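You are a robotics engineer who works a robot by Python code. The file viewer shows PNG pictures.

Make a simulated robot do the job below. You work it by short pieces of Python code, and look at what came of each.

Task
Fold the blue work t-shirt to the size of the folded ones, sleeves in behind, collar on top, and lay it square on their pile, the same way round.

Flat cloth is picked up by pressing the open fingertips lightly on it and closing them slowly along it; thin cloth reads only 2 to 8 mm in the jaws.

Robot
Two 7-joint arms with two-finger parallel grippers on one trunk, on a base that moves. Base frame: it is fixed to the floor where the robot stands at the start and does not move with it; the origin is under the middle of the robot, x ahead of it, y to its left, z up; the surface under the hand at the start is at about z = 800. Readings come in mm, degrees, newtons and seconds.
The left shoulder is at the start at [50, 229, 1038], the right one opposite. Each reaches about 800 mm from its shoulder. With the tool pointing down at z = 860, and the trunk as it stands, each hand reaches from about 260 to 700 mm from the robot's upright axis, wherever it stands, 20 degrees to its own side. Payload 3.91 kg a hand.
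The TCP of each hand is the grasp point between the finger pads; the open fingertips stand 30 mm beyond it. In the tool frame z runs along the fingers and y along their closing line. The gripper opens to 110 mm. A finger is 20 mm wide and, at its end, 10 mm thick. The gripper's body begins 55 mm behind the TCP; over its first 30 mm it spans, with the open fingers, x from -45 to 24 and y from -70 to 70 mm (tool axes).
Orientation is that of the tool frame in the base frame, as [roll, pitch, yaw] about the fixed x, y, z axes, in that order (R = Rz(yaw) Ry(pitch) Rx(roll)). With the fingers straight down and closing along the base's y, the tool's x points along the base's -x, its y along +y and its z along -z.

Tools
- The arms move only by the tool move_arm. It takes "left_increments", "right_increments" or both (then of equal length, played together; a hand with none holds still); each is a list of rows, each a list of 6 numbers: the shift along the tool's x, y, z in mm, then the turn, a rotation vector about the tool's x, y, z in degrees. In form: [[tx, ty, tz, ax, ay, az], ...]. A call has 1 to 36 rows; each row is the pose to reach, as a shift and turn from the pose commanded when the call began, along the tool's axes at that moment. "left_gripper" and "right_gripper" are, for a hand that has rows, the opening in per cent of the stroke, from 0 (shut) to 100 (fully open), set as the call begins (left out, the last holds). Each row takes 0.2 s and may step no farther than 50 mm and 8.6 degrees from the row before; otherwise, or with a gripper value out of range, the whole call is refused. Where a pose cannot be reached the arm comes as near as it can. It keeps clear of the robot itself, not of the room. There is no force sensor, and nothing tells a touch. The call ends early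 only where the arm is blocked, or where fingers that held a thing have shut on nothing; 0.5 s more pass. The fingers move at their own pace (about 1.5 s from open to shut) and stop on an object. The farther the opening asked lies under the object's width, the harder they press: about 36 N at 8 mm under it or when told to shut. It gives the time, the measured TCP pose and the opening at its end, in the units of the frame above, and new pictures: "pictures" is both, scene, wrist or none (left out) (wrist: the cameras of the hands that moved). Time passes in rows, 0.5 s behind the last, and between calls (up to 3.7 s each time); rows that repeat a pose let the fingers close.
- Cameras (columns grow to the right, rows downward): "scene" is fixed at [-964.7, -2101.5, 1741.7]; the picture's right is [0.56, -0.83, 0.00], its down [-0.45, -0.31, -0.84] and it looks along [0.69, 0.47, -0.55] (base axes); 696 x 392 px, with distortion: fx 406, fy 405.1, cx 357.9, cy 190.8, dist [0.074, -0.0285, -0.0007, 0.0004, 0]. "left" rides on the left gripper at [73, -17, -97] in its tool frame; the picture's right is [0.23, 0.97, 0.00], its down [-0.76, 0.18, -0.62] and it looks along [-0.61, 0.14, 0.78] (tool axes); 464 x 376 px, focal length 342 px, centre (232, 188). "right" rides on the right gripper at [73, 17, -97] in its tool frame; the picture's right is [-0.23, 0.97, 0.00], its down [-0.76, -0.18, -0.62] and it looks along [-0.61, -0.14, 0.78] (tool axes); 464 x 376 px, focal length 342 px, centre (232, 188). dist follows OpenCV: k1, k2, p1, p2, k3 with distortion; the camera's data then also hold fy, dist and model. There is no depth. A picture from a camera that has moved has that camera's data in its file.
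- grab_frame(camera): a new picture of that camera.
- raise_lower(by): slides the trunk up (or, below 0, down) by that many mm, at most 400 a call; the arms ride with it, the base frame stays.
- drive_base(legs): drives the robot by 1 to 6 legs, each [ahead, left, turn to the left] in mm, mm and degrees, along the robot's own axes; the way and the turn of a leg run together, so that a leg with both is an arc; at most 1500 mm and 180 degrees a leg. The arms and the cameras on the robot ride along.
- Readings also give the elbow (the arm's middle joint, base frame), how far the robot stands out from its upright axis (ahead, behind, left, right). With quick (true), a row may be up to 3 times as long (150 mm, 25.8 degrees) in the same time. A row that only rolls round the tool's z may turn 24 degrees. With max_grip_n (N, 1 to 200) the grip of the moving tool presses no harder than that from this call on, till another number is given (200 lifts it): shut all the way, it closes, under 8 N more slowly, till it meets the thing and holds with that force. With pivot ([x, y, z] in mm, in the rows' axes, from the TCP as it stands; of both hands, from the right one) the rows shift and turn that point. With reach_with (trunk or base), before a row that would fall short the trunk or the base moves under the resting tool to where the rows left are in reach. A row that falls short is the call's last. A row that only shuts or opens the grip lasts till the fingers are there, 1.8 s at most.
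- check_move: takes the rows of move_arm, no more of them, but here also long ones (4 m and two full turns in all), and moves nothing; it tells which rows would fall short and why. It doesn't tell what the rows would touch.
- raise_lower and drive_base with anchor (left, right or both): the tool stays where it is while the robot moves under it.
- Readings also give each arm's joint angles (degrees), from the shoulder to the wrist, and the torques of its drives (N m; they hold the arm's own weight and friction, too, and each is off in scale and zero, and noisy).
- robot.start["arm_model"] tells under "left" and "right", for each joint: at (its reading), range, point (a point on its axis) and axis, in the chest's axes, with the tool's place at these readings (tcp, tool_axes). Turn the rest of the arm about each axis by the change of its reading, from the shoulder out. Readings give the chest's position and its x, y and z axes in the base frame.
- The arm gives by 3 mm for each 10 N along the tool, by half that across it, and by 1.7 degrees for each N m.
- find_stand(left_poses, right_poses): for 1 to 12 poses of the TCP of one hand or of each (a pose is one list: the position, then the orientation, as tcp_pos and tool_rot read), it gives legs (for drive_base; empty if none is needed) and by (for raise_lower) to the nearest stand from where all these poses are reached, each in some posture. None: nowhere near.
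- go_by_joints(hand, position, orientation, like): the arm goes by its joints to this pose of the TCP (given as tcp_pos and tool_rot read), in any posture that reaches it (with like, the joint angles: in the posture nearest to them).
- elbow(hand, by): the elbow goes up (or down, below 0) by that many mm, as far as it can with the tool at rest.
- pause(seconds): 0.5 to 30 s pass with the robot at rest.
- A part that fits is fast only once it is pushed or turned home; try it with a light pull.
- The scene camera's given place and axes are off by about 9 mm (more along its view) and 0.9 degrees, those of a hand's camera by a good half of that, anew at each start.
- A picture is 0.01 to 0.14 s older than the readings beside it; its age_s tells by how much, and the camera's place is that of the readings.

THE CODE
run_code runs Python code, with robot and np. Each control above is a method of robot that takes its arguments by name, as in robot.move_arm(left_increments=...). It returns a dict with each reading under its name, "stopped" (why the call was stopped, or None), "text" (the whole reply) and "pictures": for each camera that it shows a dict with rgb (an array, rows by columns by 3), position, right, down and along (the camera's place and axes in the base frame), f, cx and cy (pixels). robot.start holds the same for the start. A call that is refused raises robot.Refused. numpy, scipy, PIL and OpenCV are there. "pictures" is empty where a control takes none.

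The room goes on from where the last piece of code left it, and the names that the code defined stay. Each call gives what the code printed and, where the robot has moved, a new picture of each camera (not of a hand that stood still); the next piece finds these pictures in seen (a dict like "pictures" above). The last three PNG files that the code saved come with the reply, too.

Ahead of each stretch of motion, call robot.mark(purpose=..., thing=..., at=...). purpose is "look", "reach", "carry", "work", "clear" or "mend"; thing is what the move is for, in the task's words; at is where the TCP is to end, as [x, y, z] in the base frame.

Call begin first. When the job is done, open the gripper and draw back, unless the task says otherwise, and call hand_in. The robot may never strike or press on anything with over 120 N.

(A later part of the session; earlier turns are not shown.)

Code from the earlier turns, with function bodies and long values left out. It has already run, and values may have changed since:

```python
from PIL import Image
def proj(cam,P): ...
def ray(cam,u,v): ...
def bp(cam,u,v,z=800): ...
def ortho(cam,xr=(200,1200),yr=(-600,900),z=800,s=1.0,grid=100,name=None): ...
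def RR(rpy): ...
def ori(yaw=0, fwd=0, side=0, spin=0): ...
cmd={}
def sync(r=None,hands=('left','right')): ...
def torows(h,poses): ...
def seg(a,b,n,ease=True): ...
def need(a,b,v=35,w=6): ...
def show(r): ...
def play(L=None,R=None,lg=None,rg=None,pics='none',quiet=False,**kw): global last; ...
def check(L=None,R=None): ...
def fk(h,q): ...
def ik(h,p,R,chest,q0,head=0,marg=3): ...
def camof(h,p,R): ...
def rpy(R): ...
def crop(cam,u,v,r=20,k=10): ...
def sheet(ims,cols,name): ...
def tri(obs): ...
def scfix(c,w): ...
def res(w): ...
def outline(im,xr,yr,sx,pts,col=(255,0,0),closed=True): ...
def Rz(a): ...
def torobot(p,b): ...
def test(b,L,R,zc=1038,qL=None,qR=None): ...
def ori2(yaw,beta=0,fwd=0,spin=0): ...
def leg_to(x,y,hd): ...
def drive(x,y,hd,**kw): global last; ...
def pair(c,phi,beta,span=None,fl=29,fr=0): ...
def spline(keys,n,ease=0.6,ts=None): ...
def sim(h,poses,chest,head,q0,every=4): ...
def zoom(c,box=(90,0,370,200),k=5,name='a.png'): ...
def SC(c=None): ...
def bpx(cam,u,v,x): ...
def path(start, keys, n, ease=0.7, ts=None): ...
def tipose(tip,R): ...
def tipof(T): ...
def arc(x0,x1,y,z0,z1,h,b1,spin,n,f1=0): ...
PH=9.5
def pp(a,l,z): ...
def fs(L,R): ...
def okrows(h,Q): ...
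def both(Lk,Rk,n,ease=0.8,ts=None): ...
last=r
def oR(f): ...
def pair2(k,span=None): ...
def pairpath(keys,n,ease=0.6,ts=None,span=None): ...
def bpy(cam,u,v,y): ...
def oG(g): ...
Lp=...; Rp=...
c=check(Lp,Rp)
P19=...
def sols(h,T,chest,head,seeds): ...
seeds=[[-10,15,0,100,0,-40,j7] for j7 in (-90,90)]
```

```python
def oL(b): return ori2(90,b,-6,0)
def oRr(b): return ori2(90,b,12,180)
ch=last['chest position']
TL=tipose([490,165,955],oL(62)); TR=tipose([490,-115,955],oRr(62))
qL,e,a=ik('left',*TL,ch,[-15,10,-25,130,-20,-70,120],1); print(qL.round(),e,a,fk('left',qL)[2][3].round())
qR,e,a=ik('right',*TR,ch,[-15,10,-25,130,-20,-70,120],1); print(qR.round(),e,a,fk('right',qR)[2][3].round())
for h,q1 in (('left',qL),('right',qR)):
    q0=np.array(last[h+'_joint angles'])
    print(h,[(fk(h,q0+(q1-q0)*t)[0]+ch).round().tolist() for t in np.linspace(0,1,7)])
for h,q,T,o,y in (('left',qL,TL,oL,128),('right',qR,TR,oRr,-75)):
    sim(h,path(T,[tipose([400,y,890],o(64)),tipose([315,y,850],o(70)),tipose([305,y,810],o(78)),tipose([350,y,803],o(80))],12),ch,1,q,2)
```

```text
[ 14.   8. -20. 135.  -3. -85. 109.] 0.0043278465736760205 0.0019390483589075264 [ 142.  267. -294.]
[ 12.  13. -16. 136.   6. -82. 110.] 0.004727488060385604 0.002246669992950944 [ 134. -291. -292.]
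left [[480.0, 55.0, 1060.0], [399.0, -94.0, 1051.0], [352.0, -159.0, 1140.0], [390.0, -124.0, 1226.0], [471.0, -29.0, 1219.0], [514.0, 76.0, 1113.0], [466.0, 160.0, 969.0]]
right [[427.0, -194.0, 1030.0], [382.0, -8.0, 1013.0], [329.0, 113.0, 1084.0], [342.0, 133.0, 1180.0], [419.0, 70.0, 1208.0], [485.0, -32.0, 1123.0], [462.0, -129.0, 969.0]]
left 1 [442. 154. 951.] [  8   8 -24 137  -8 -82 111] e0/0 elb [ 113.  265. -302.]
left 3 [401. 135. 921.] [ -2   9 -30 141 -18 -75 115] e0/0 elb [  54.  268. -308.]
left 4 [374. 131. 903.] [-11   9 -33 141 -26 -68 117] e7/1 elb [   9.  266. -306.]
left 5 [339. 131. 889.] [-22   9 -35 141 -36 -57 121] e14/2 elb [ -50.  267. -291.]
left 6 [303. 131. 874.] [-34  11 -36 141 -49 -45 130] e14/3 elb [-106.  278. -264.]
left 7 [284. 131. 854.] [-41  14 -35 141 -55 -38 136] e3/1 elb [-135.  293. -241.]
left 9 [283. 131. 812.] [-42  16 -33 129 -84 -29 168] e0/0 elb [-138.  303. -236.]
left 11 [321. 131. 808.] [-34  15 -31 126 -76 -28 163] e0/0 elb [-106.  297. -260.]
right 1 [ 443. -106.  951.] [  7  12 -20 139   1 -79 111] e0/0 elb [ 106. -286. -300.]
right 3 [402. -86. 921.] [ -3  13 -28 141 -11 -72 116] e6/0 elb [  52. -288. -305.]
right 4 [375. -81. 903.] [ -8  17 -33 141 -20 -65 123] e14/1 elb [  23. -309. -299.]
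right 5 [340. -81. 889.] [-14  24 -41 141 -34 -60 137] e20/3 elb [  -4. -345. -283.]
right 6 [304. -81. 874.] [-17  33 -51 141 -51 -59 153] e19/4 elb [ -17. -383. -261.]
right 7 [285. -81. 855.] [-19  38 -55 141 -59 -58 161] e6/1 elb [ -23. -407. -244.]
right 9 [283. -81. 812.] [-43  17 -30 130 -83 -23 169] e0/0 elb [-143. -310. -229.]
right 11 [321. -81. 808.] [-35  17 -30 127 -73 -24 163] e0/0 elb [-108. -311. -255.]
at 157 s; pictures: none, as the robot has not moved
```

```python
for ch2 in ([-5,20,1200],[-70,20,1122]):
  for h,sp,f,y in (('left',0,-6,128),('left',180,-6,128),('right',180,12,-75),('right',0,12,-75)):
    o=lambda b: ori2(90,b,f,sp)
    T=tipose([490,y+np.sign(y)*40,975],o(62))
    q,e,a=ik(h,*T,ch2,[10,10,-20,130,0,-80,110 if (h=='left')==(sp==0) else -70],1)
    out=[q.round().astype(int).tolist()]; w=0
    for i,(p,R) in enumerate(path(T,[tipose([400,y,890],o(64)),tipose([315,y,850],o(70)),tipose([305,y,810],o(75)),tipose([355,y,803],o(75))],12)):
        q,e,a=ik(h,p,R,ch2,q,1); w=max(w,e)
        if i in (6,11): out.append(q.round().astype(int).tolist())
    print(ch2,h,sp,round(w),out,fk(h,q)[2][3].round())
```

```text
[-5, 20, 1200] left 0 4 [[5, 11, -20, 131, -5, -72, 111], [-39, 9, -28, 132, -46, -32, 131], [-39, -4, -17, 113, -87, -7, 167]] [-127.  202. -253.]
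[-5, 20, 1200] left 180 0 [[5, 11, -20, 131, -5, -72, -69], [-39, 9, -28, 132, -46, -32, -49], [-32, 11, -28, 113, -82, -24, -7]] [ -99.  280. -268.]
[-5, 20, 1200] right 180 0 [[3, 14, -17, 132, 3, -69, 110], [-41, 7, -24, 133, -33, -26, 119], [-39, -3, -14, 114, -36, -1, 118]] [-130. -207. -252.]
[-5, 20, 1200] right 0 0 [[3, 14, -17, 132, 3, -69, -70], [-41, 7, -24, 133, -32, -26, -61], [-39, -3, -14, 114, -36, -1, -62]] [-130. -207. -252.]
[-70, 20, 1122] left 0 0 [[25, 8, -18, 122, 2, -83, 108], [-16, 13, -33, 138, -30, -57, 123], [-20, 12, -29, 123, -45, -34, 138]] [ -39.  284. -292.]
[-70, 20, 1122] left 180 0 [[25, 8, -18, 122, 2, -83, -72], [-16, 13, -33, 138, -30, -57, -57], [-20, 12, -29, 123, -45, -34, -42]] [ -39.  284. -292.]
[-70, 20, 1122] right 180 0 [[24, 10, -15, 124, 9, -81, 107], [-19, 13, -28, 140, -21, -52, 117], [-24, 9, -24, 124, -32, -27, 124]] [ -57. -272. -289.]
[-70, 20, 1122] right 0 0 [[24, 10, -15, 124, 9, -81, -73], [-19, 13, -28, 140, -21, -52, -63], [-24, 9, -24, 124, -32, -27, -56]] [ -57. -271. -289.]
at 157 s; pictures: none, as the robot has not moved
```

```python
robot.mark(purpose='reach',thing='folded t-shirt: its collar end at the table edge',at=[325,-75,811])
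r=drive(-68,20,0.5); P20=r['pictures']
ch=last['chest position']; hd=last['robot x, y, heading'][2]
def gbj(h,T,seed):
    global last
    q,e,a=ik(h,*T,last['chest position'],seed,last['robot x, y, heading'][2]); print('like',q.round(),e,a)
    r=robot.go_by_joints(hand=h,position=list(map(float,T[0])),orientation=list(map(float,T[1].as_euler('xyz',degrees=True))),like=list(map(float,q)))
    last=r; sync(r); show(r); return r
TR=tipose([440,-170,965],oRr(62))
try: gbj('right',TR,[15,15,-20,130,5,-75,110])
except robot.Refused as e: print('refused',e)
```

```text
leg [-60.9   0.2  -0.5]
left [420.6, 55.6, 1060.9] [180.0, 0.0, -90.6] w 71.0 j [110.3, 15.8, -95.6, 79.7, -70.7, 93.5, -27.2] elb [270.1, 314.9, 1226.0]
right [368.0, -194.3, 1030.3] [180.0, 0.0, -90.6] w 71.0 j [133.3, 43.5, -127.5, 107.0, -62.2, 77.7, 141.0] elb [166.9, -409.9, 1275.1]
stopped None base [-63.7, 20.6, 0.0] chest [-64.8, 19.8, 1121.8] t 158.3
like [ 14.  21.  -8. 135.  19. -80. 109.] 0.0024615940535608863 0.0010033618390474658
left [420.5, 55.6, 1060.6] [180.0, 0.0, -90.6] w 71.0 j [110.3, 15.8, -95.6, 79.7, -70.7, 93.5, -27.2] elb [269.9, 315.2, 1225.1]
right [413.5, -176.0, 978.2] [117.5, -5.3, 100.8] w 71.0 j [36.1, 58.4, -42.9, 135.2, 22.0, -64.5, 150.0] elb [101.0, -466.0, 990.2]
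stopped None base [-64.0, 20.6, 0.0] chest [-64.8, 19.8, 1121.6] t 162.4
at 162 s; pictures: scene, right, left
```

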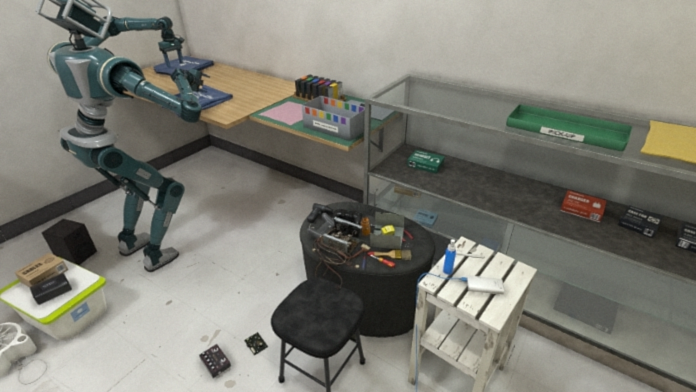

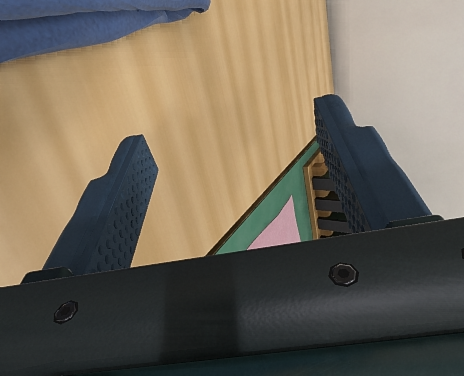

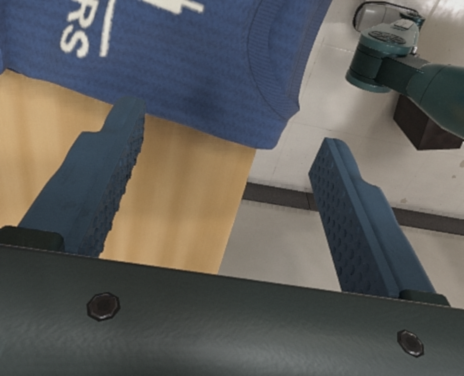

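```python
TL=tipose([440,190,965],oL(62))
try: gbj('left',TL,[15,10,-20,130,5,-75,110])
except robot.Refused as e: print('refused',e)
zoom(P20['right'],(100,40,400,260),4,'a.png'); zoom(P20['left'],(100,0,400,200),4,'b.png')
print('chest corner L',tri([(P19['left'],338,140),(P20['left'],275,148)]))
print('collar tip L',tri([(P19['left'],349,117),(P20['left'],299,111)]))
```

```text
like [ 16.  14. -15. 135.   4. -85. 110.] 0.0013084101193786295 0.00047837886589574026
left [413.8, 194.0, 979.3] [-117.7, -3.0, -95.4] w 71.0 j [36.7, 46.8, -43.7, 135.2, 13.7, -78.8, 148.3] elb [129.0, 465.7, 952.0]
right [413.6, -175.9, 978.5] [117.4, -5.3, 100.8] w 71.0 j [36.1, 58.4, -42.9, 135.2, 21.9, -64.4, 150.0] elb [101.0, -466.0, 990.2]
stopped None base [-64.0, 20.6, 0.0] chest [-64.9, 19.8, 1121.7] t 166.7
Traceback (most recent call last):
  File "code65", line 5, in <module>
    zoom(P20['right'],(100,40,400,260),4,'a.png'); zoom(P20['left'],(100,0,400,200),4,'b.png')
         ~~~^^^^^^^^^
KeyError: 'right'
at 167 s; pictures: scene, left
```

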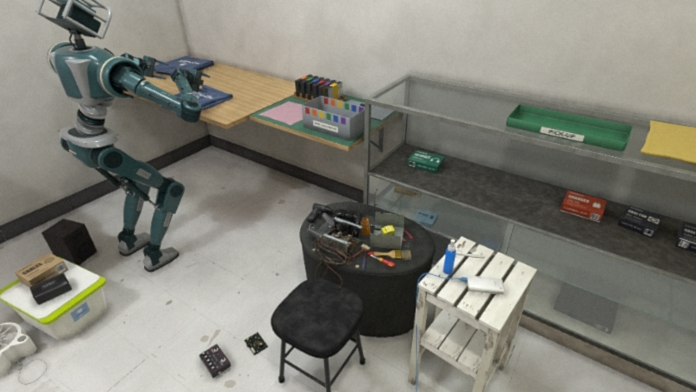

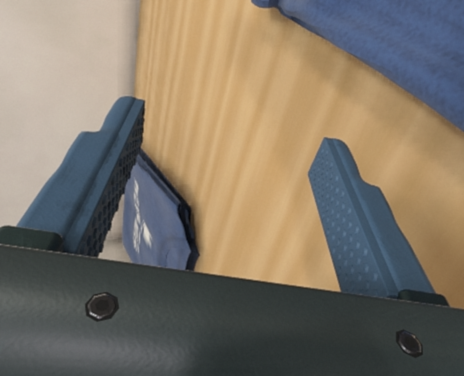

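```python
Lp,Rp=both([tipose([350,160,925],oL(62)),tipose([298,135,868],oL(68)),tipose([292,130,805],oL(78))],[tipose([350,-125,925],oRr(62)),tipose([298,-85,868],oRr(68)),tipose([292,-76,805],oRr(78))],13)
c=check(Lp,Rp)
if 'every row' in c['text']:
    r=play(Lp,Rp,lg=100,rg=100,pics='both'); P21=r['pictures']
```

```text
left hand would fall short: row 5, 6, 7, 8, 9, 10, 12, 13 (row 5: joint 4 at its end (1 is at the shoulder); short by 26.0 mm and 0.0 degrees; no clear posture reaches the last pose from here; it does with the base -71.0 mm ahead and 71.0 to the left; it does with the tool turned by [-3.0, 0.0, -15.0] degrees about the base axes; with reach_with the robot looks for a place from which the rows are in reach)
right hand would fall short: row 4, 5, 6, 7, 8, 9, 10, 11, 12, 13 (row 4: joint 4 at its end (1 is at the shoulder); short by 7.0 mm and 0.0 degrees; no clear posture reaches the last pose from here; it does with the base 71.0 mm ahead and 71.0 to the left; it does with the tool turned by [-3.0, 15.0, 1.0] degrees about the base axes; with reach_with the robot looks for a place from which the rows are in reach)
at 167 s; pictures: scene
```

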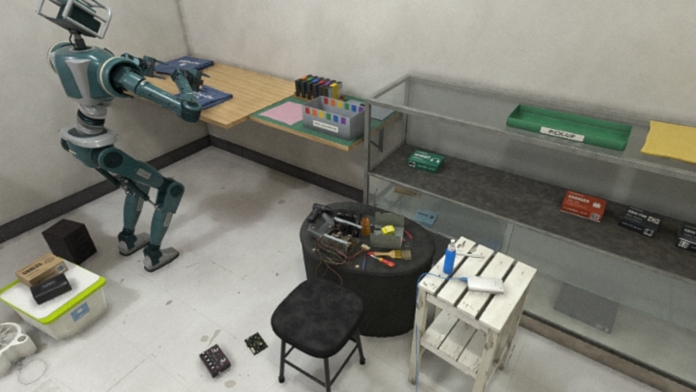

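```python
def oL(b,f=-12): return ori2(90,b,f,0)
def oRr(b,f=12): return ori2(90,b,f,180)
for f in (12,18):
  for bm in (45,80):
    for be in (62,70,78):
        Lp,Rp=both([tipose([375,175,925],oL(bm,-f)),tipose([315,145,868],oL((bm+be)/2,-f)),tipose([305,128,805],oL(be,-f))],[tipose([375,-135,925],oRr(bm,f)),tipose([315,-92,868],oRr((bm+be)/2,f)),tipose([305,-76,805],oRr(be,f))],13)
        t=robot.check_move(left_increments=torows('left',Lp),right_increments=torows('right',Rp))['text']
        print(f,bm,be,[x[:150] for x in t.split('\n')])
```

```text
12 45 62 ['left hand would fall short: row 7, 8, 9, 10, 11, 12 (row 7: joint 4 at its end (1 is at the shoulder); short by 25.0 mm and 2.0 degrees; another postu', 'right hand would fall short: row 7, 8, 9, 10, 11, 12 (row 7: joint 4 at its end (1 is at the shoulder); short by 30.0 mm and 3.0 degrees; another post']
12 45 70 ['left hand would fall short: row 7, 8, 9, 10, 11, 12, 13 (row 7: joint 4 at its end (1 is at the shoulder); short by 28.0 mm and 4.0 degrees; another p', 'right hand would fall short: row 7, 8, 9, 10, 11, 12 (row 7: joint 4 at its end (1 is at the shoulder); short by 32.0 mm and 4.0 degrees; another post']
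12 45 78 ['left hand would fall short: row 6, 7, 8, 9, 10, 11, 12 (row 6: joint 4 at its end (1 is at the shoulder); short by 4.0 mm and 0.0 degrees; another pos', 'right hand would fall short: row 6, 7, 8, 9, 10, 11, 12 (row 6: joint 4 at its end (1 is at the shoulder); short by 10.0 mm and 1.0 degrees; another p']
12 80 62 ['every row is in reach']
12 80 70 ['every row is in reach']
12 80 78 ['every row is in reach']
18 45 62 ['left hand would fall short: row 7, 8, 9, 10, 11 (row 7: joint 4 at its end (1 is at the shoulder); short by 12.0 mm and 1.0 degrees; another posture o', 'right hand would fall short: row 7, 8, 9, 10, 11 (row 7: joint 4 at its end (1 is at the shoulder); short by 22.0 mm and 2.0 degrees; another posture ']
18 45 70 ['left hand would fall short: row 7, 8, 9, 10, 11, 12 (row 7: joint 4 at its end (1 is at the shoulder); short by 17.0 mm and 2.0 degrees; another postu', 'right hand would fall short: row 7, 8, 9, 10, 11, 12 (row 7: joint 4 at its end (1 is at the shoulder); short by 26.0 mm and 3.0 degrees; another post']
18 45 78 ['left hand would fall short: row 7, 8, 9, 10, 11, 12 (row 7: joint 4 at its end (1 is at the shoulder); short by 26.0 mm and 4.0 degrees; another postu', 'right hand would fall short: row 7, 8, 9, 10, 11, 12 (row 7: joint 4 at its end (1 is at the shoulder); short by 34.0 mm and 6.0 degrees; another post']
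18 80 62 ['every row is in reach']
18 80 70 ['every row is in reach']
18 80 78 ['every row is in reach']
at 167 s; pictures: scene
```

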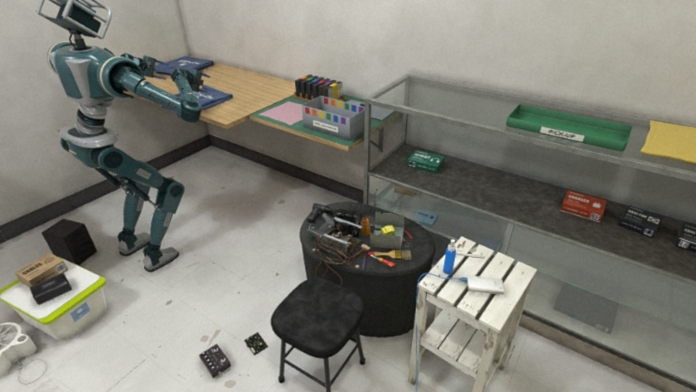

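```python
Lp,Rp=both([tipose([375,175,925],oL(80)),tipose([313,145,868],oL(80)),tipose([303,128,805],oL(78))],[tipose([375,-135,925],oRr(80)),tipose([313,-92,868],oRr(80)),tipose([303,-76,805],oRr(78))],13)
c=check(Lp,Rp)
if 'every row' in c['text']:
    r=play(Lp,Rp,lg=100,rg=100,pics='both'); P21=r['pictures']
    def upright(c,h,k=2.5):
        a=np.rot90(c['rgb'],-1 if h=='left' else 1)
        return Image.fromarray(np.ascontiguousarray(a)).resize((int(a.shape[1]*k),int(a.shape[0]*k)),Image.BICUBIC)
    def views(P,name='a.png'): sheet([upright(P['left'],'left',2),upright(P['right'],'right',2)],2,name)
    views(P21)
```

```text
right hand would fall short: row 13 (row 13: the arm would meet the robot's body; short by 7.0 mm and 0.0 degrees; the last pose is in reach with the trunk moved by -50.0 mm; with reach_with the robot looks for a place from which the rows are in reach)
at 167 s; pictures: scene
```

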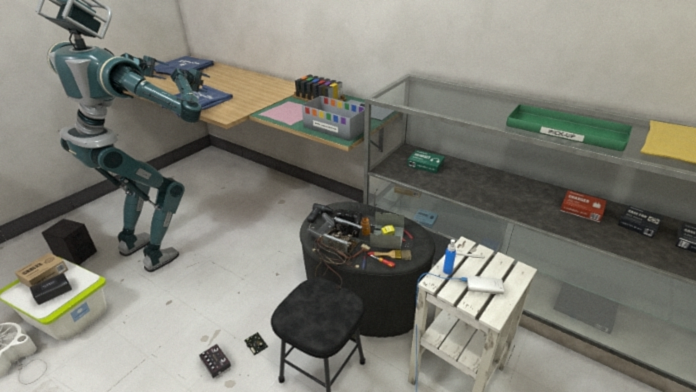

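```python
def upright(c,h,k=2.5):
    a=np.rot90(c['rgb'],-1 if h=='left' else 1)
    return Image.fromarray(np.ascontiguousarray(a)).resize((int(a.shape[1]*k),int(a.shape[0]*k)),Image.BICUBIC)
def views(P,name='a.png'): sheet([upright(P['left'],'left',2),upright(P['right'],'right',2)],2,name)
Lp,Rp=both([tipose([375,175,925],oL(80)),tipose([315,145,868],oL(77)),tipose([308,128,808],oL(71))],[tipose([375,-135,925],oRr(80)),tipose([315,-92,868],oRr(77)),tipose([308,-76,808],oRr(71))],13)
c=check(Lp,Rp)
if 'every row' in c['text']:
    r=play(Lp,Rp,lg=100,rg=100,pics='both'); P21=r['pictures']; views(P21)
```

```text
every row is in reach
left [280.1, 133.8, 817.8] [-108.5, -3.7, -101.2] w 109.9 j [-20.7, 30.4, -39.0, 132.5, -45.1, -43.6, 151.2] elb [-98.0, 395.0, 860.3]
right [280.0, -81.4, 818.3] [108.7, -4.1, 101.2] w 109.9 j [-17.9, 30.2, -42.9, 132.1, -46.5, -46.8, 152.8] elb [-85.2, -353.0, 855.9]
stopped None base [-64.0, 20.6, 0.0] chest [-64.7, 19.9, 1122.0] t 169.8
at 170 s; pictures: scene, right, left, a.png
```

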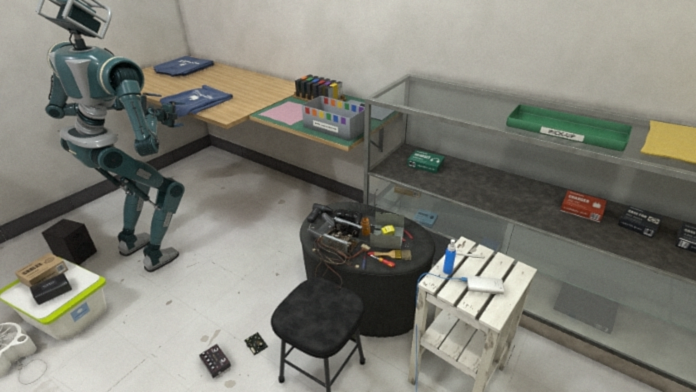

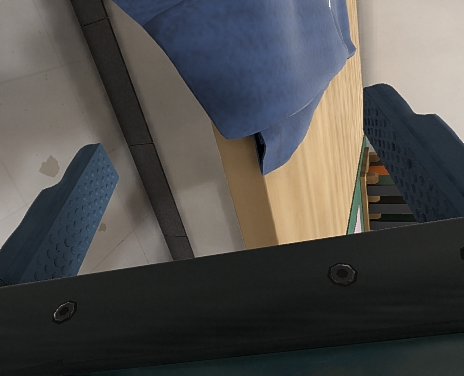

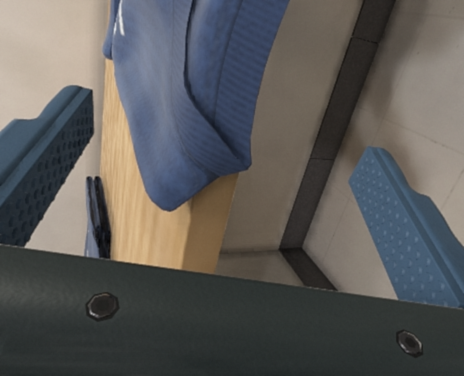

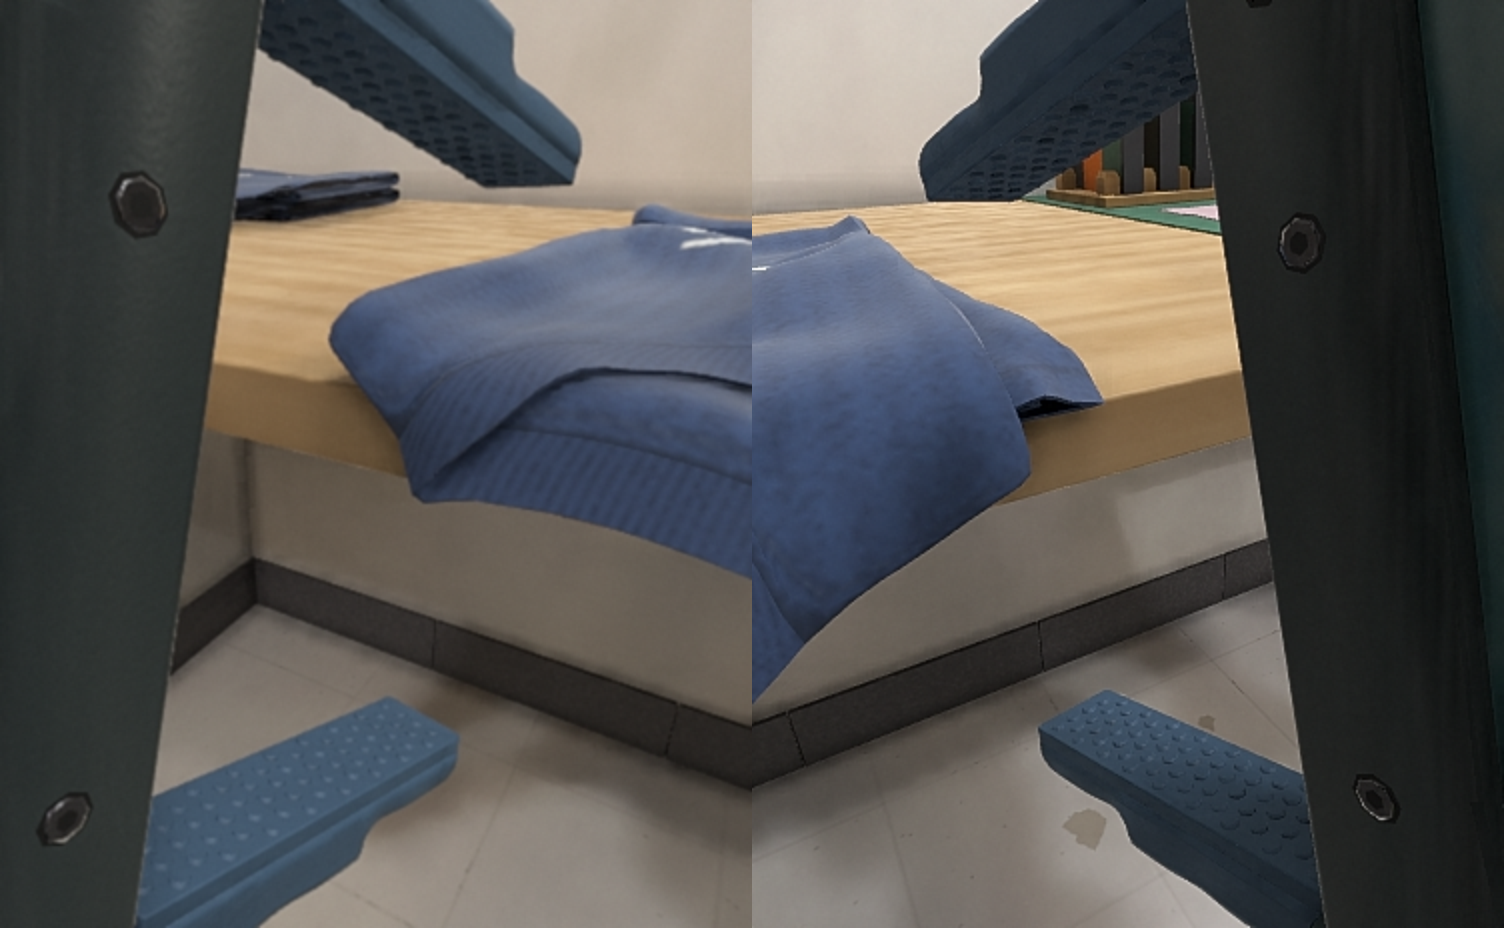

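```python
print('hem R',tri([(P21['right'],264,175),(P19['right'],321.5,80)]))
print('shoulder R',tri([(P21['right'],226,138),(P19['right'],353,108)]))
print('collar tip L',tri([(P21['left'],251,167),(P19['left'],349,117)]))
print('collar base L',tri([(P21['left'],217,177),(P19['left'],340,126)]))
def bpx2(cam,u,v,x): return bpx(cam,u,v,x).round(1)
for nm,c,u,v in (('edge top R',P21['right'],276,240),('edge top L',P21['left'],184,265),('edge bot L',P21['left'],217,270),('edge bot R',P21['right'],246,245)):
    print(nm,bpx2(c,u,v,363))
print('L corner',[bpy(P21['left'],168,211,y) for y in (170,176,182)], 'R base',[bpy(P21['right'],144,27,y) for y in (-40,-45,-50)])
sheet([crop(P19['right'],340,100,40,8),crop(P19['left'],335,130,40,8)],2,'a.png')
```

```text
hem R (array([ 357.1, -118.4,  799.3]), [[-0.4, 1.5], [-0.4, 1.0]])
shoulder R (array([326.3, -80.7, 796.7]), [[0.1, -0.4], [0.0, -0.2]])
collar tip L (array([319.2, 142. , 788.4]), [[3.0, -4.7], [-0.3, 2.4]])
collar base L (array([329.2, 151.9, 800.1]), [[4.5, -6.8], [-0.2, 3.7]])
edge top R [ 363.  -170.7  796.2]
edge top L [363.  244.5 796.2]
edge bot L [363.  252.1 769. ]
edge bot R [ 363.  -176.5  772.4]
L corner [array([319., 170., 828.]), array([328., 176., 825.]), array([337., 182., 822.])] R base [array([ -67.,  -40., 1044.]), array([-196.,  -45., 1134.]), array([-325.,  -50., 1224.])]
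at 170 s; pictures: a.png
```

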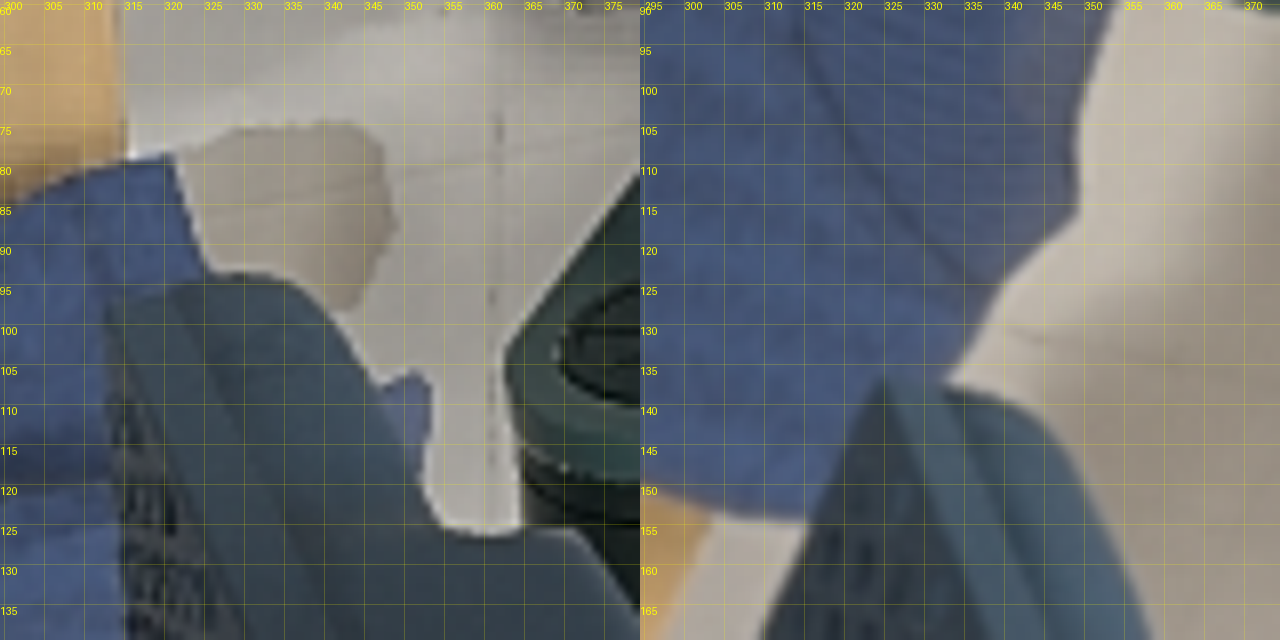

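```python
Lg=tipose([354,160,814],oL(80)); Rg=tipose([349,-58,811],oRr(80))
Lp,Rp=both([Lg],[Rg],5)
c=check(Lp,Rp)
if 'every row' in c['text']:
    robot.mark(purpose='reach',thing='folded t-shirt: both shoulders',at=Lg[0].round().tolist())
    r=play(Lp,Rp)
    r=play([Lg]*8,[Rg]*8,lg=0,rg=0,max_grip_n=18,pics='both'); views(r['pictures'])
```

```text
every row is in reach
left [325.0, 165.6, 820.0] [-100.0, -2.0, -101.8] w 109.9 j [-23.4, 23.4, -24.4, 125.6, -45.2, -24.9, 148.0] elb [-113.0, 364.1, 850.0]
right [319.9, -63.9, 817.1] [100.0, -2.3, 101.7] w 109.9 j [-16.9, 20.4, -37.9, 122.5, -56.8, -34.7, 155.0] elb [-83.9, -306.1, 834.9]
stopped None base [-64.0, 20.6, 0.0] chest [-64.9, 19.8, 1121.6] t 171.2
left [325.1, 165.5, 819.6] [-99.9, -2.0, -101.9] w 2.6 j [-23.5, 23.2, -24.3, 125.5, -45.4, -24.6, 148.0] elb [-113.0, 363.0, 850.0]
right [319.9, -63.9, 817.0] [100.1, -2.3, 101.7] w 5.2 j [-16.9, 20.5, -37.9, 122.5, -56.6, -34.8, 154.9] elb [-83.9, -306.1, 834.9]
stopped None base [-64.0, 20.6, 0.0] chest [-64.8, 19.8, 1121.6] t 177.3
at 177 s; pictures: scene, right, left, a.png
```

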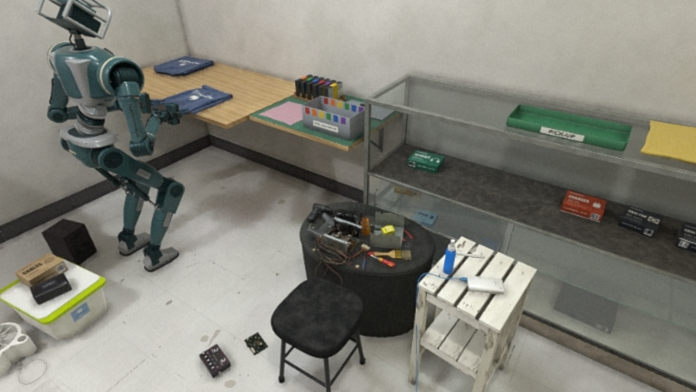

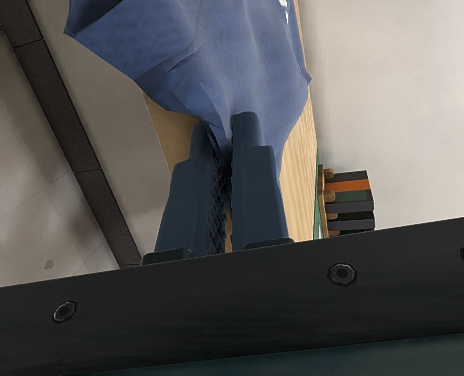

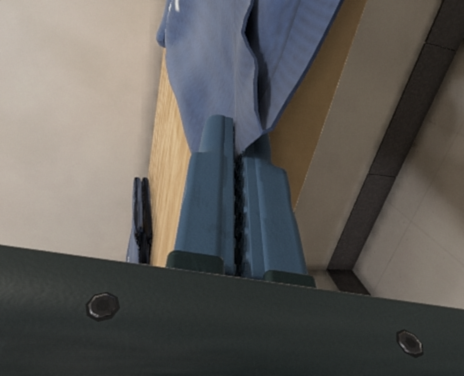

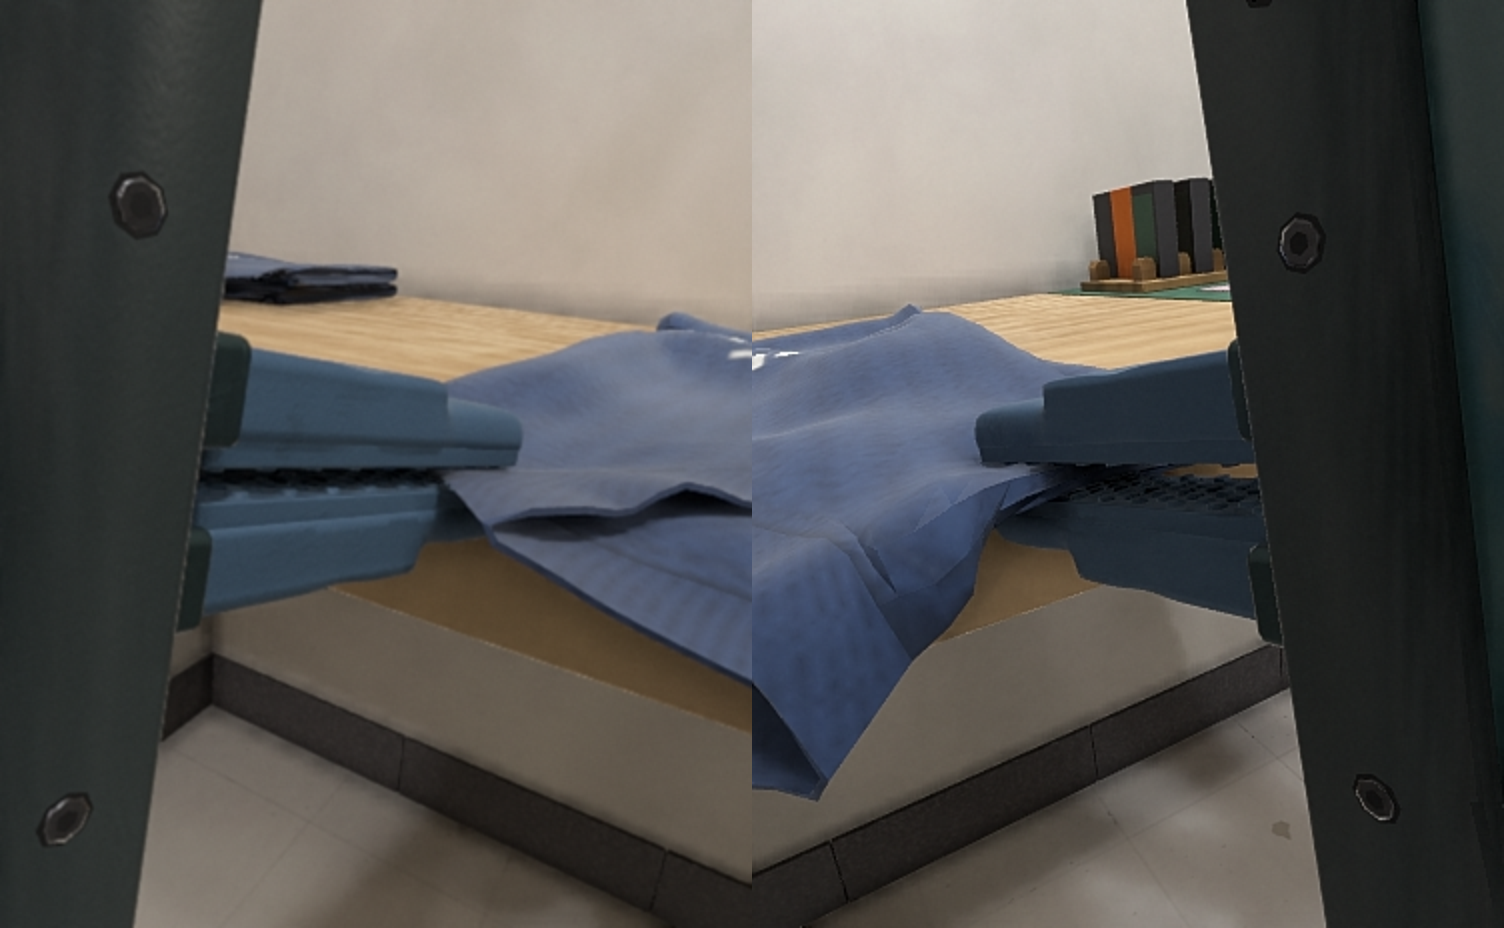

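```python
Lp,Rp=both([tipose([372,158,860],oL(80)),tipose([440,127,935],oL(80))],[tipose([367,-60,858],oRr(80)),tipose([437,-93,935],oRr(80))],8)
c=check(Lp,Rp)
if 'every row' in c['text']:
    robot.mark(purpose='work',thing='folded t-shirt: set the top half square over the lower half',at=[368,127,826])
    r=play(Lp,Rp,pics='both'); P22=r['pictures']; views(P22); zoom(P22['scene'],(120,50,260,140),9,'b.png')
```

```text
every row is in reach
left [411.1, 132.9, 939.8] [-99.9, -2.3, -101.9] w 2.6 j [7.9, 24.2, -33.2, 129.7, -17.9, -52.3, 132.1] elb [40.9, 366.1, 840.0]
right [408.7, -99.2, 941.2] [100.1, -2.3, 101.4] w 5.5 j [8.8, 27.5, -34.4, 130.8, -18.5, -53.7, 135.8] elb [45.0, -342.0, 848.1]
stopped None base [-64.0, 20.6, 0.0] chest [-64.8, 19.8, 1122.0] t 179.4
at 179 s; pictures: scene, right, left, a.png, b.png
```

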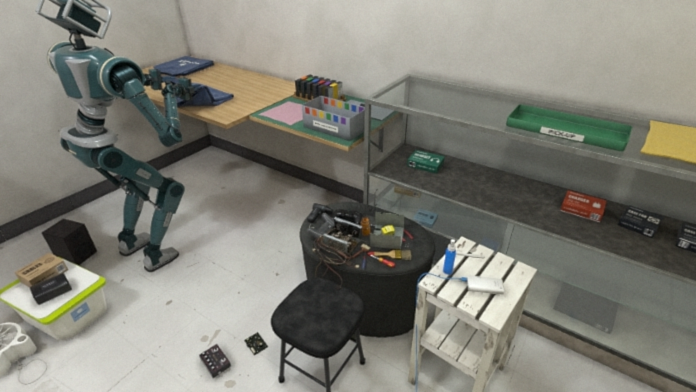

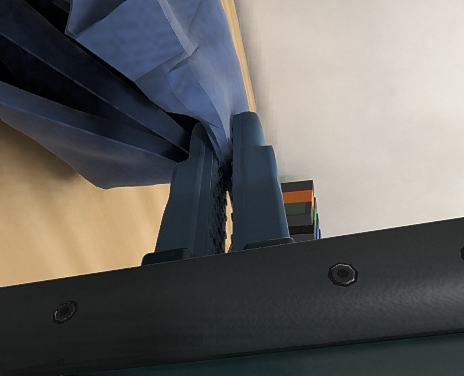

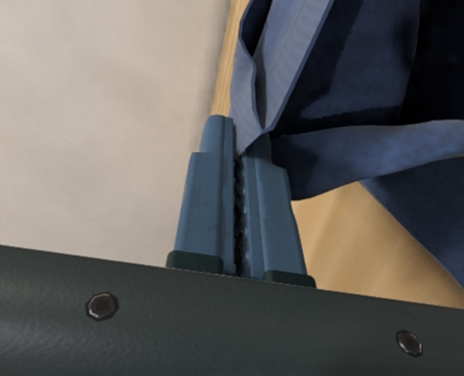

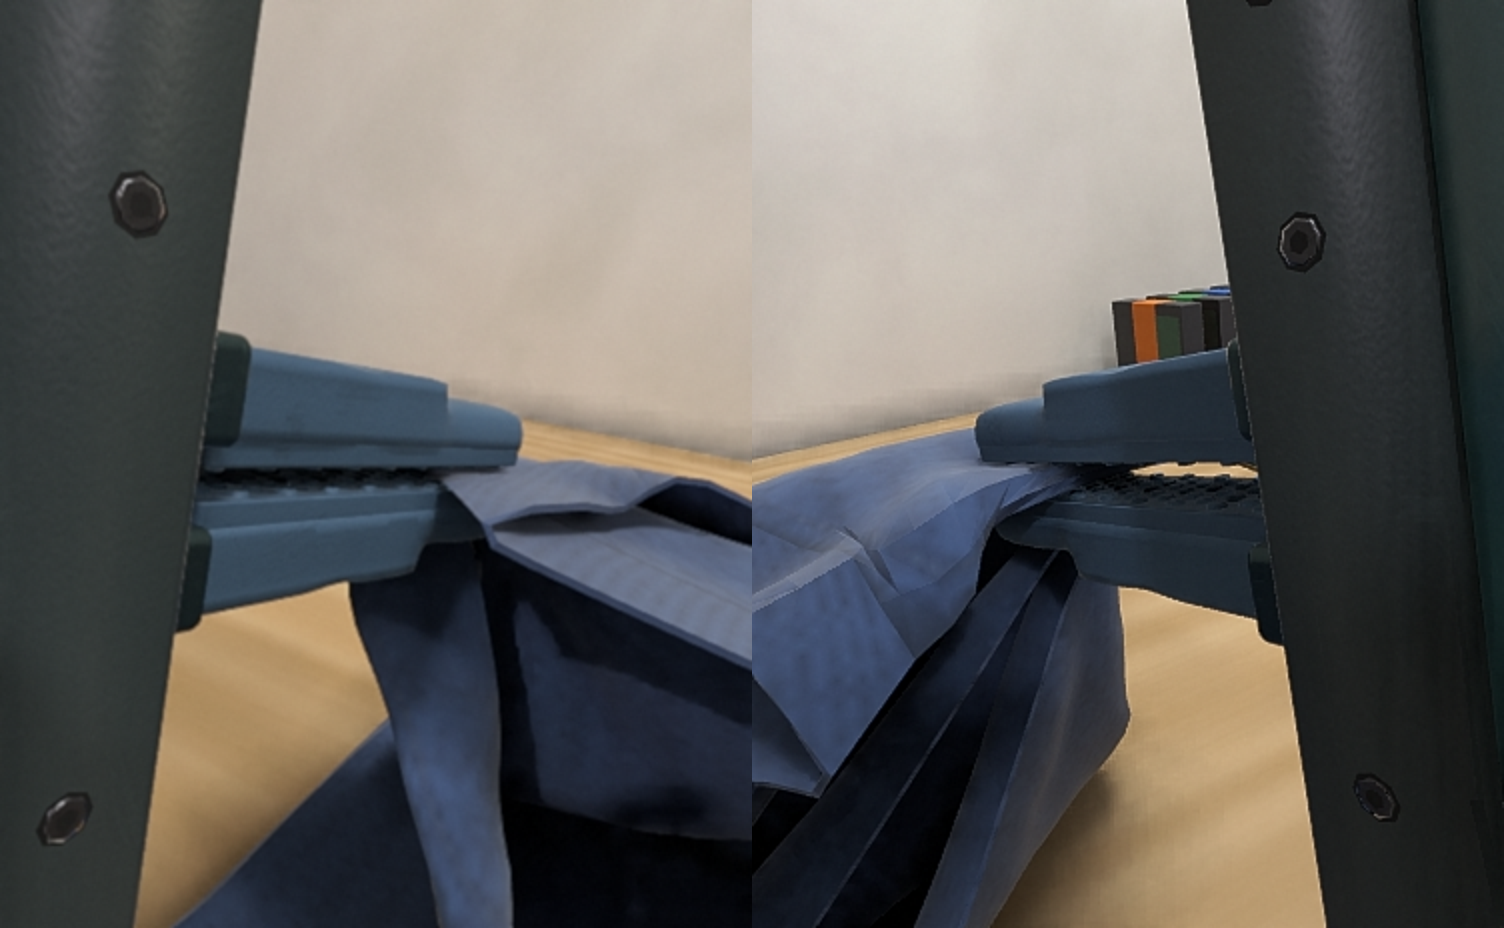

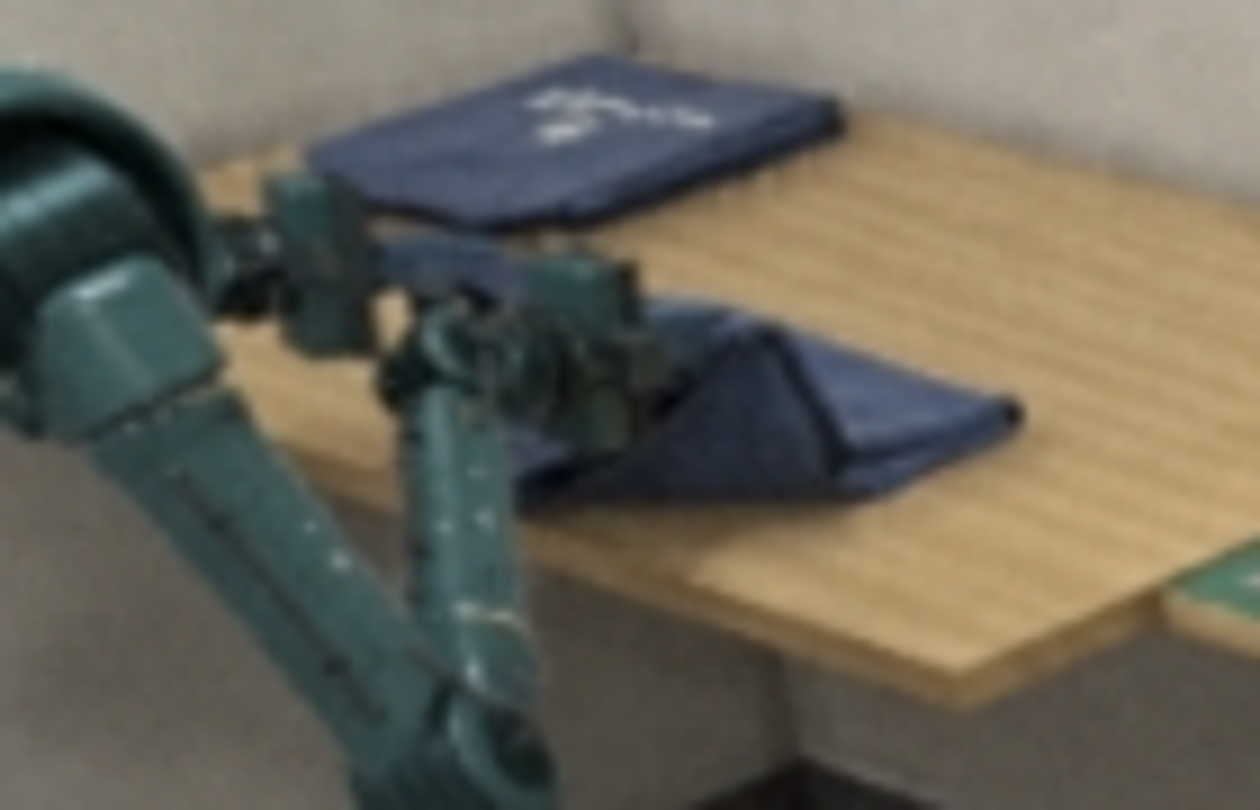

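```python
Lp,Rp=both([tipose([372,158,862],oL(80)),tipose([352,160,822],oL(80))],[tipose([367,-58,858],oRr(80)),tipose([347,-56,815],oRr(80))],8)
c=check(Lp,Rp)
if 'every row' in c['text']:
    robot.mark(purpose='mend',thing='folded t-shirt: free the hem from the right jaw',at=[305,-70,825])
    r=play(Lp,Rp)
    Rp=path(cmd['right'],[tipose([348,-56,822],oRr(80)),tipose([336,-60,824],oRr(80))],5,ts=[0,2,5])
    r=play(R=Rp,rg=35,pics='both'); P23=dict(r['pictures']); P23['left']=robot.grab_frame(camera='left')['pictures']['left']; views(P23); zoom(P23['scene'],(120,50,260,140),9,'b.png')
```

```text
every row is in reach
left [322.4, 165.4, 827.1] [-99.9, -2.0, -101.9] w 2.6 j [-23.5, 24.3, -24.8, 127.1, -44.7, -26.1, 147.8] elb [-112.9, 369.0, 852.2]
right [318.0, -61.6, 821.1] [100.0, -2.4, 101.7] w 5.2 j [-16.1, 21.3, -39.4, 123.3, -56.7, -36.6, 155.3] elb [-80.0, -310.0, 835.9]
stopped None base [-64.0, 20.6, 0.0] chest [-64.8, 19.8, 1121.9] t 181.8
left [322.6, 165.4, 827.2] [-99.9, -2.0, -101.9] w 2.6 j [-23.4, 24.3, -24.8, 127.1, -44.7, -26.1, 147.8] elb [-112.0, 369.0, 852.9]
right [307.9, -65.7, 829.9] [100.1, -2.3, 101.7] w 38.5 j [-15.4, 25.0, -42.1, 126.1, -57.2, -40.3, 157.4] elb [-75.9, -327.9, 841.9]
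stopped None base [-64.0, 20.6, 0.0] chest [-64.8, 19.8, 1122.3] t 183.3
at 183 s; pictures: scene, right, left, a.png, b.png
```

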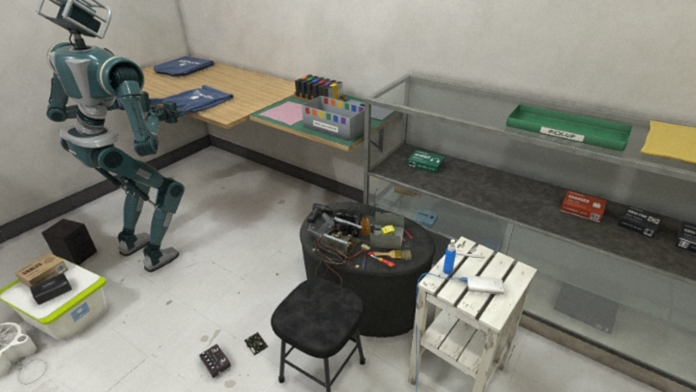

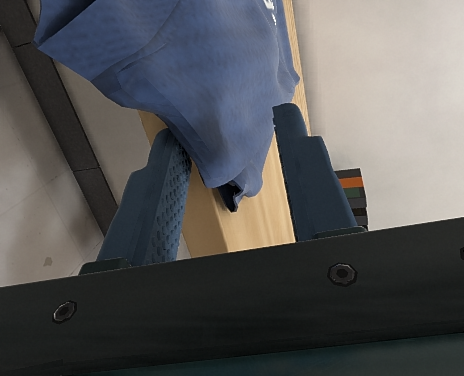

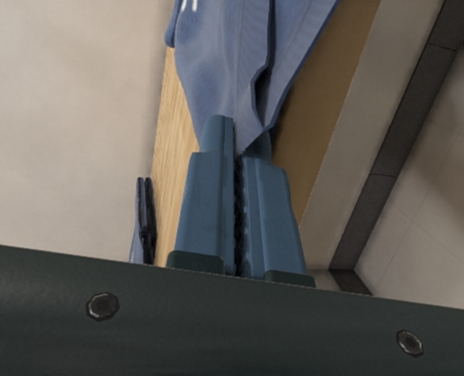

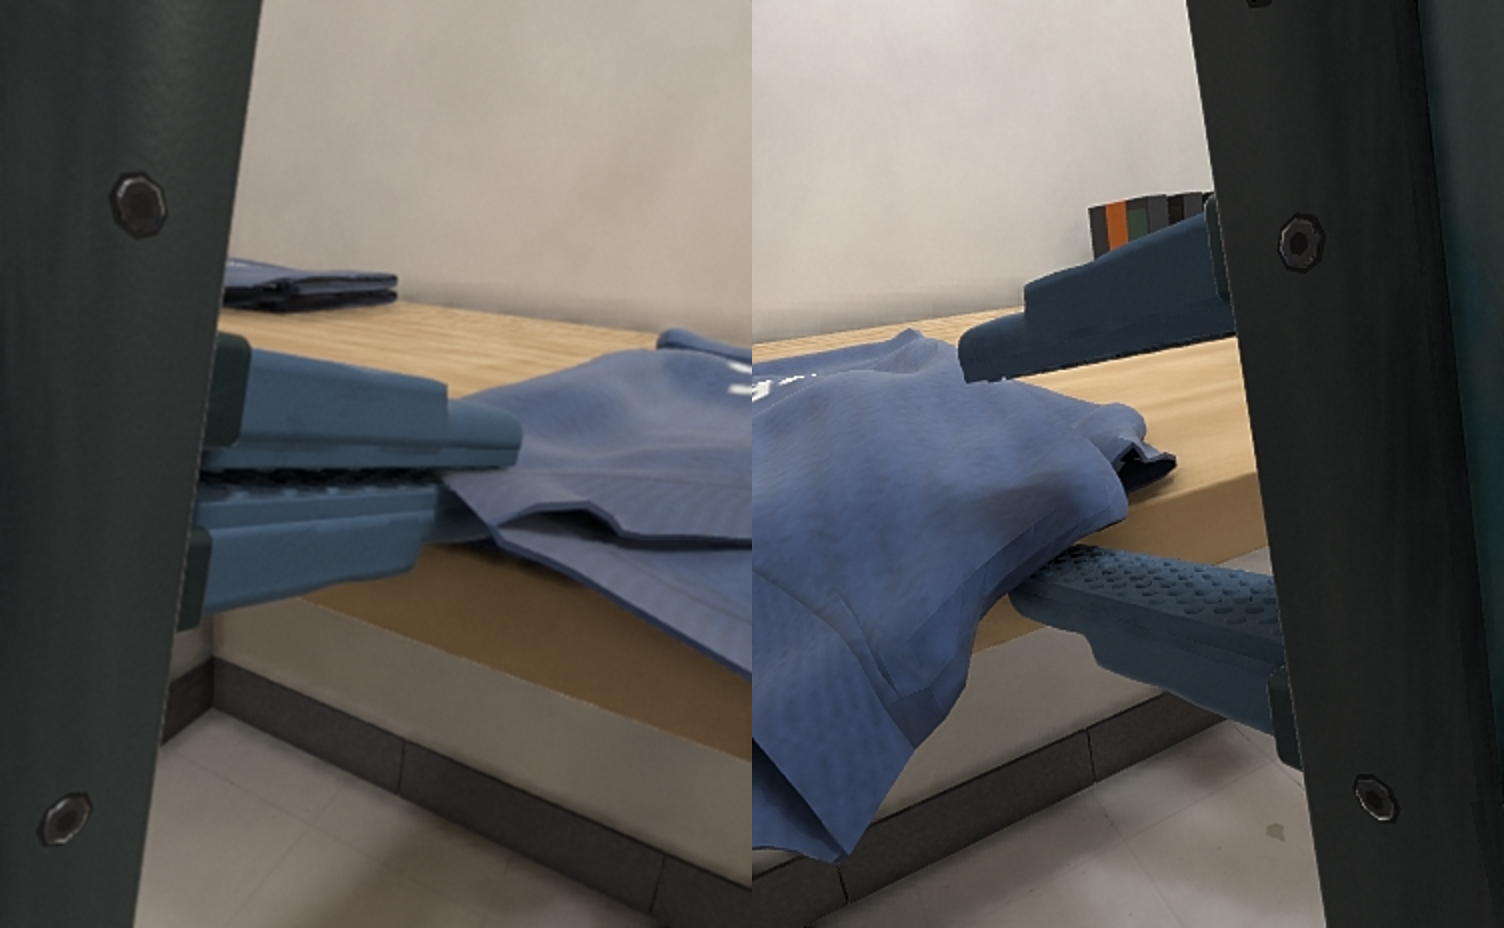

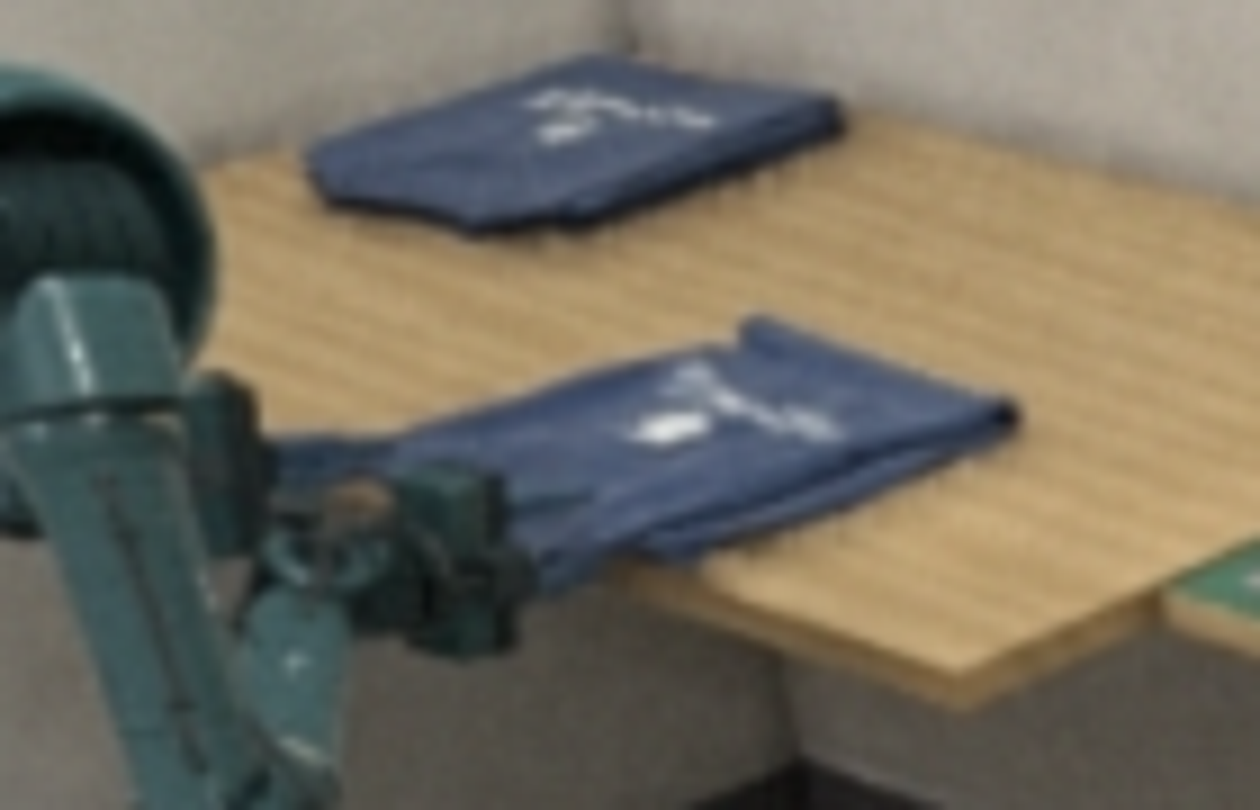

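```python
Rg=tipose([340,-61,827],oRr(80))
r=play(R=seg(cmd['right'],Rg,3)+[Rg]*3,rg=0,max_grip_n=18)
Lp,Rp=both([tipose([378,150,875],oL(80))],[tipose([366,-71,875],oRr(80))],5)
robot.mark(purpose='work',thing='folded t-shirt: set the top half square over the lower half',at=[368,127,826])
r=play(Lp,Rp,pics='both'); P24=r['pictures']; views(P24); zoom(P24['scene'],(120,50,260,140),9,'b.png')
```

```text
left [322.6, 165.4, 827.1] [-99.9, -2.0, -101.9] w 2.6 j [-23.4, 24.4, -24.9, 127.1, -44.6, -26.2, 147.7] elb [-112.2, 369.0, 851.9]
right [311.5, -67.0, 832.9] [99.8, -2.5, 101.7] w 3.3 j [-16.7, 23.2, -39.7, 126.3, -55.7, -38.1, 154.8] elb [-82.1, -319.0, 840.1]
stopped None base [-64.0, 20.6, 0.0] chest [-64.8, 19.8, 1121.8] t 185.0
left [348.9, 155.4, 880.3] [-99.9, -2.1, -101.8] w 2.6 j [-11.9, 28.2, -29.9, 132.7, -32.2, -39.5, 140.6] elb [-56.2, 387.0, 846.1]
right [337.5, -77.2, 881.0] [99.8, -2.6, 101.7] w 3.7 j [-8.8, 25.4, -39.0, 132.2, -40.7, -45.6, 144.7] elb [-42.0, -331.1, 837.1]
stopped None base [-64.0, 20.6, 0.0] chest [-64.8, 19.8, 1121.6] t 186.4
at 187 s; pictures: scene, right, left, a.png, b.png
```

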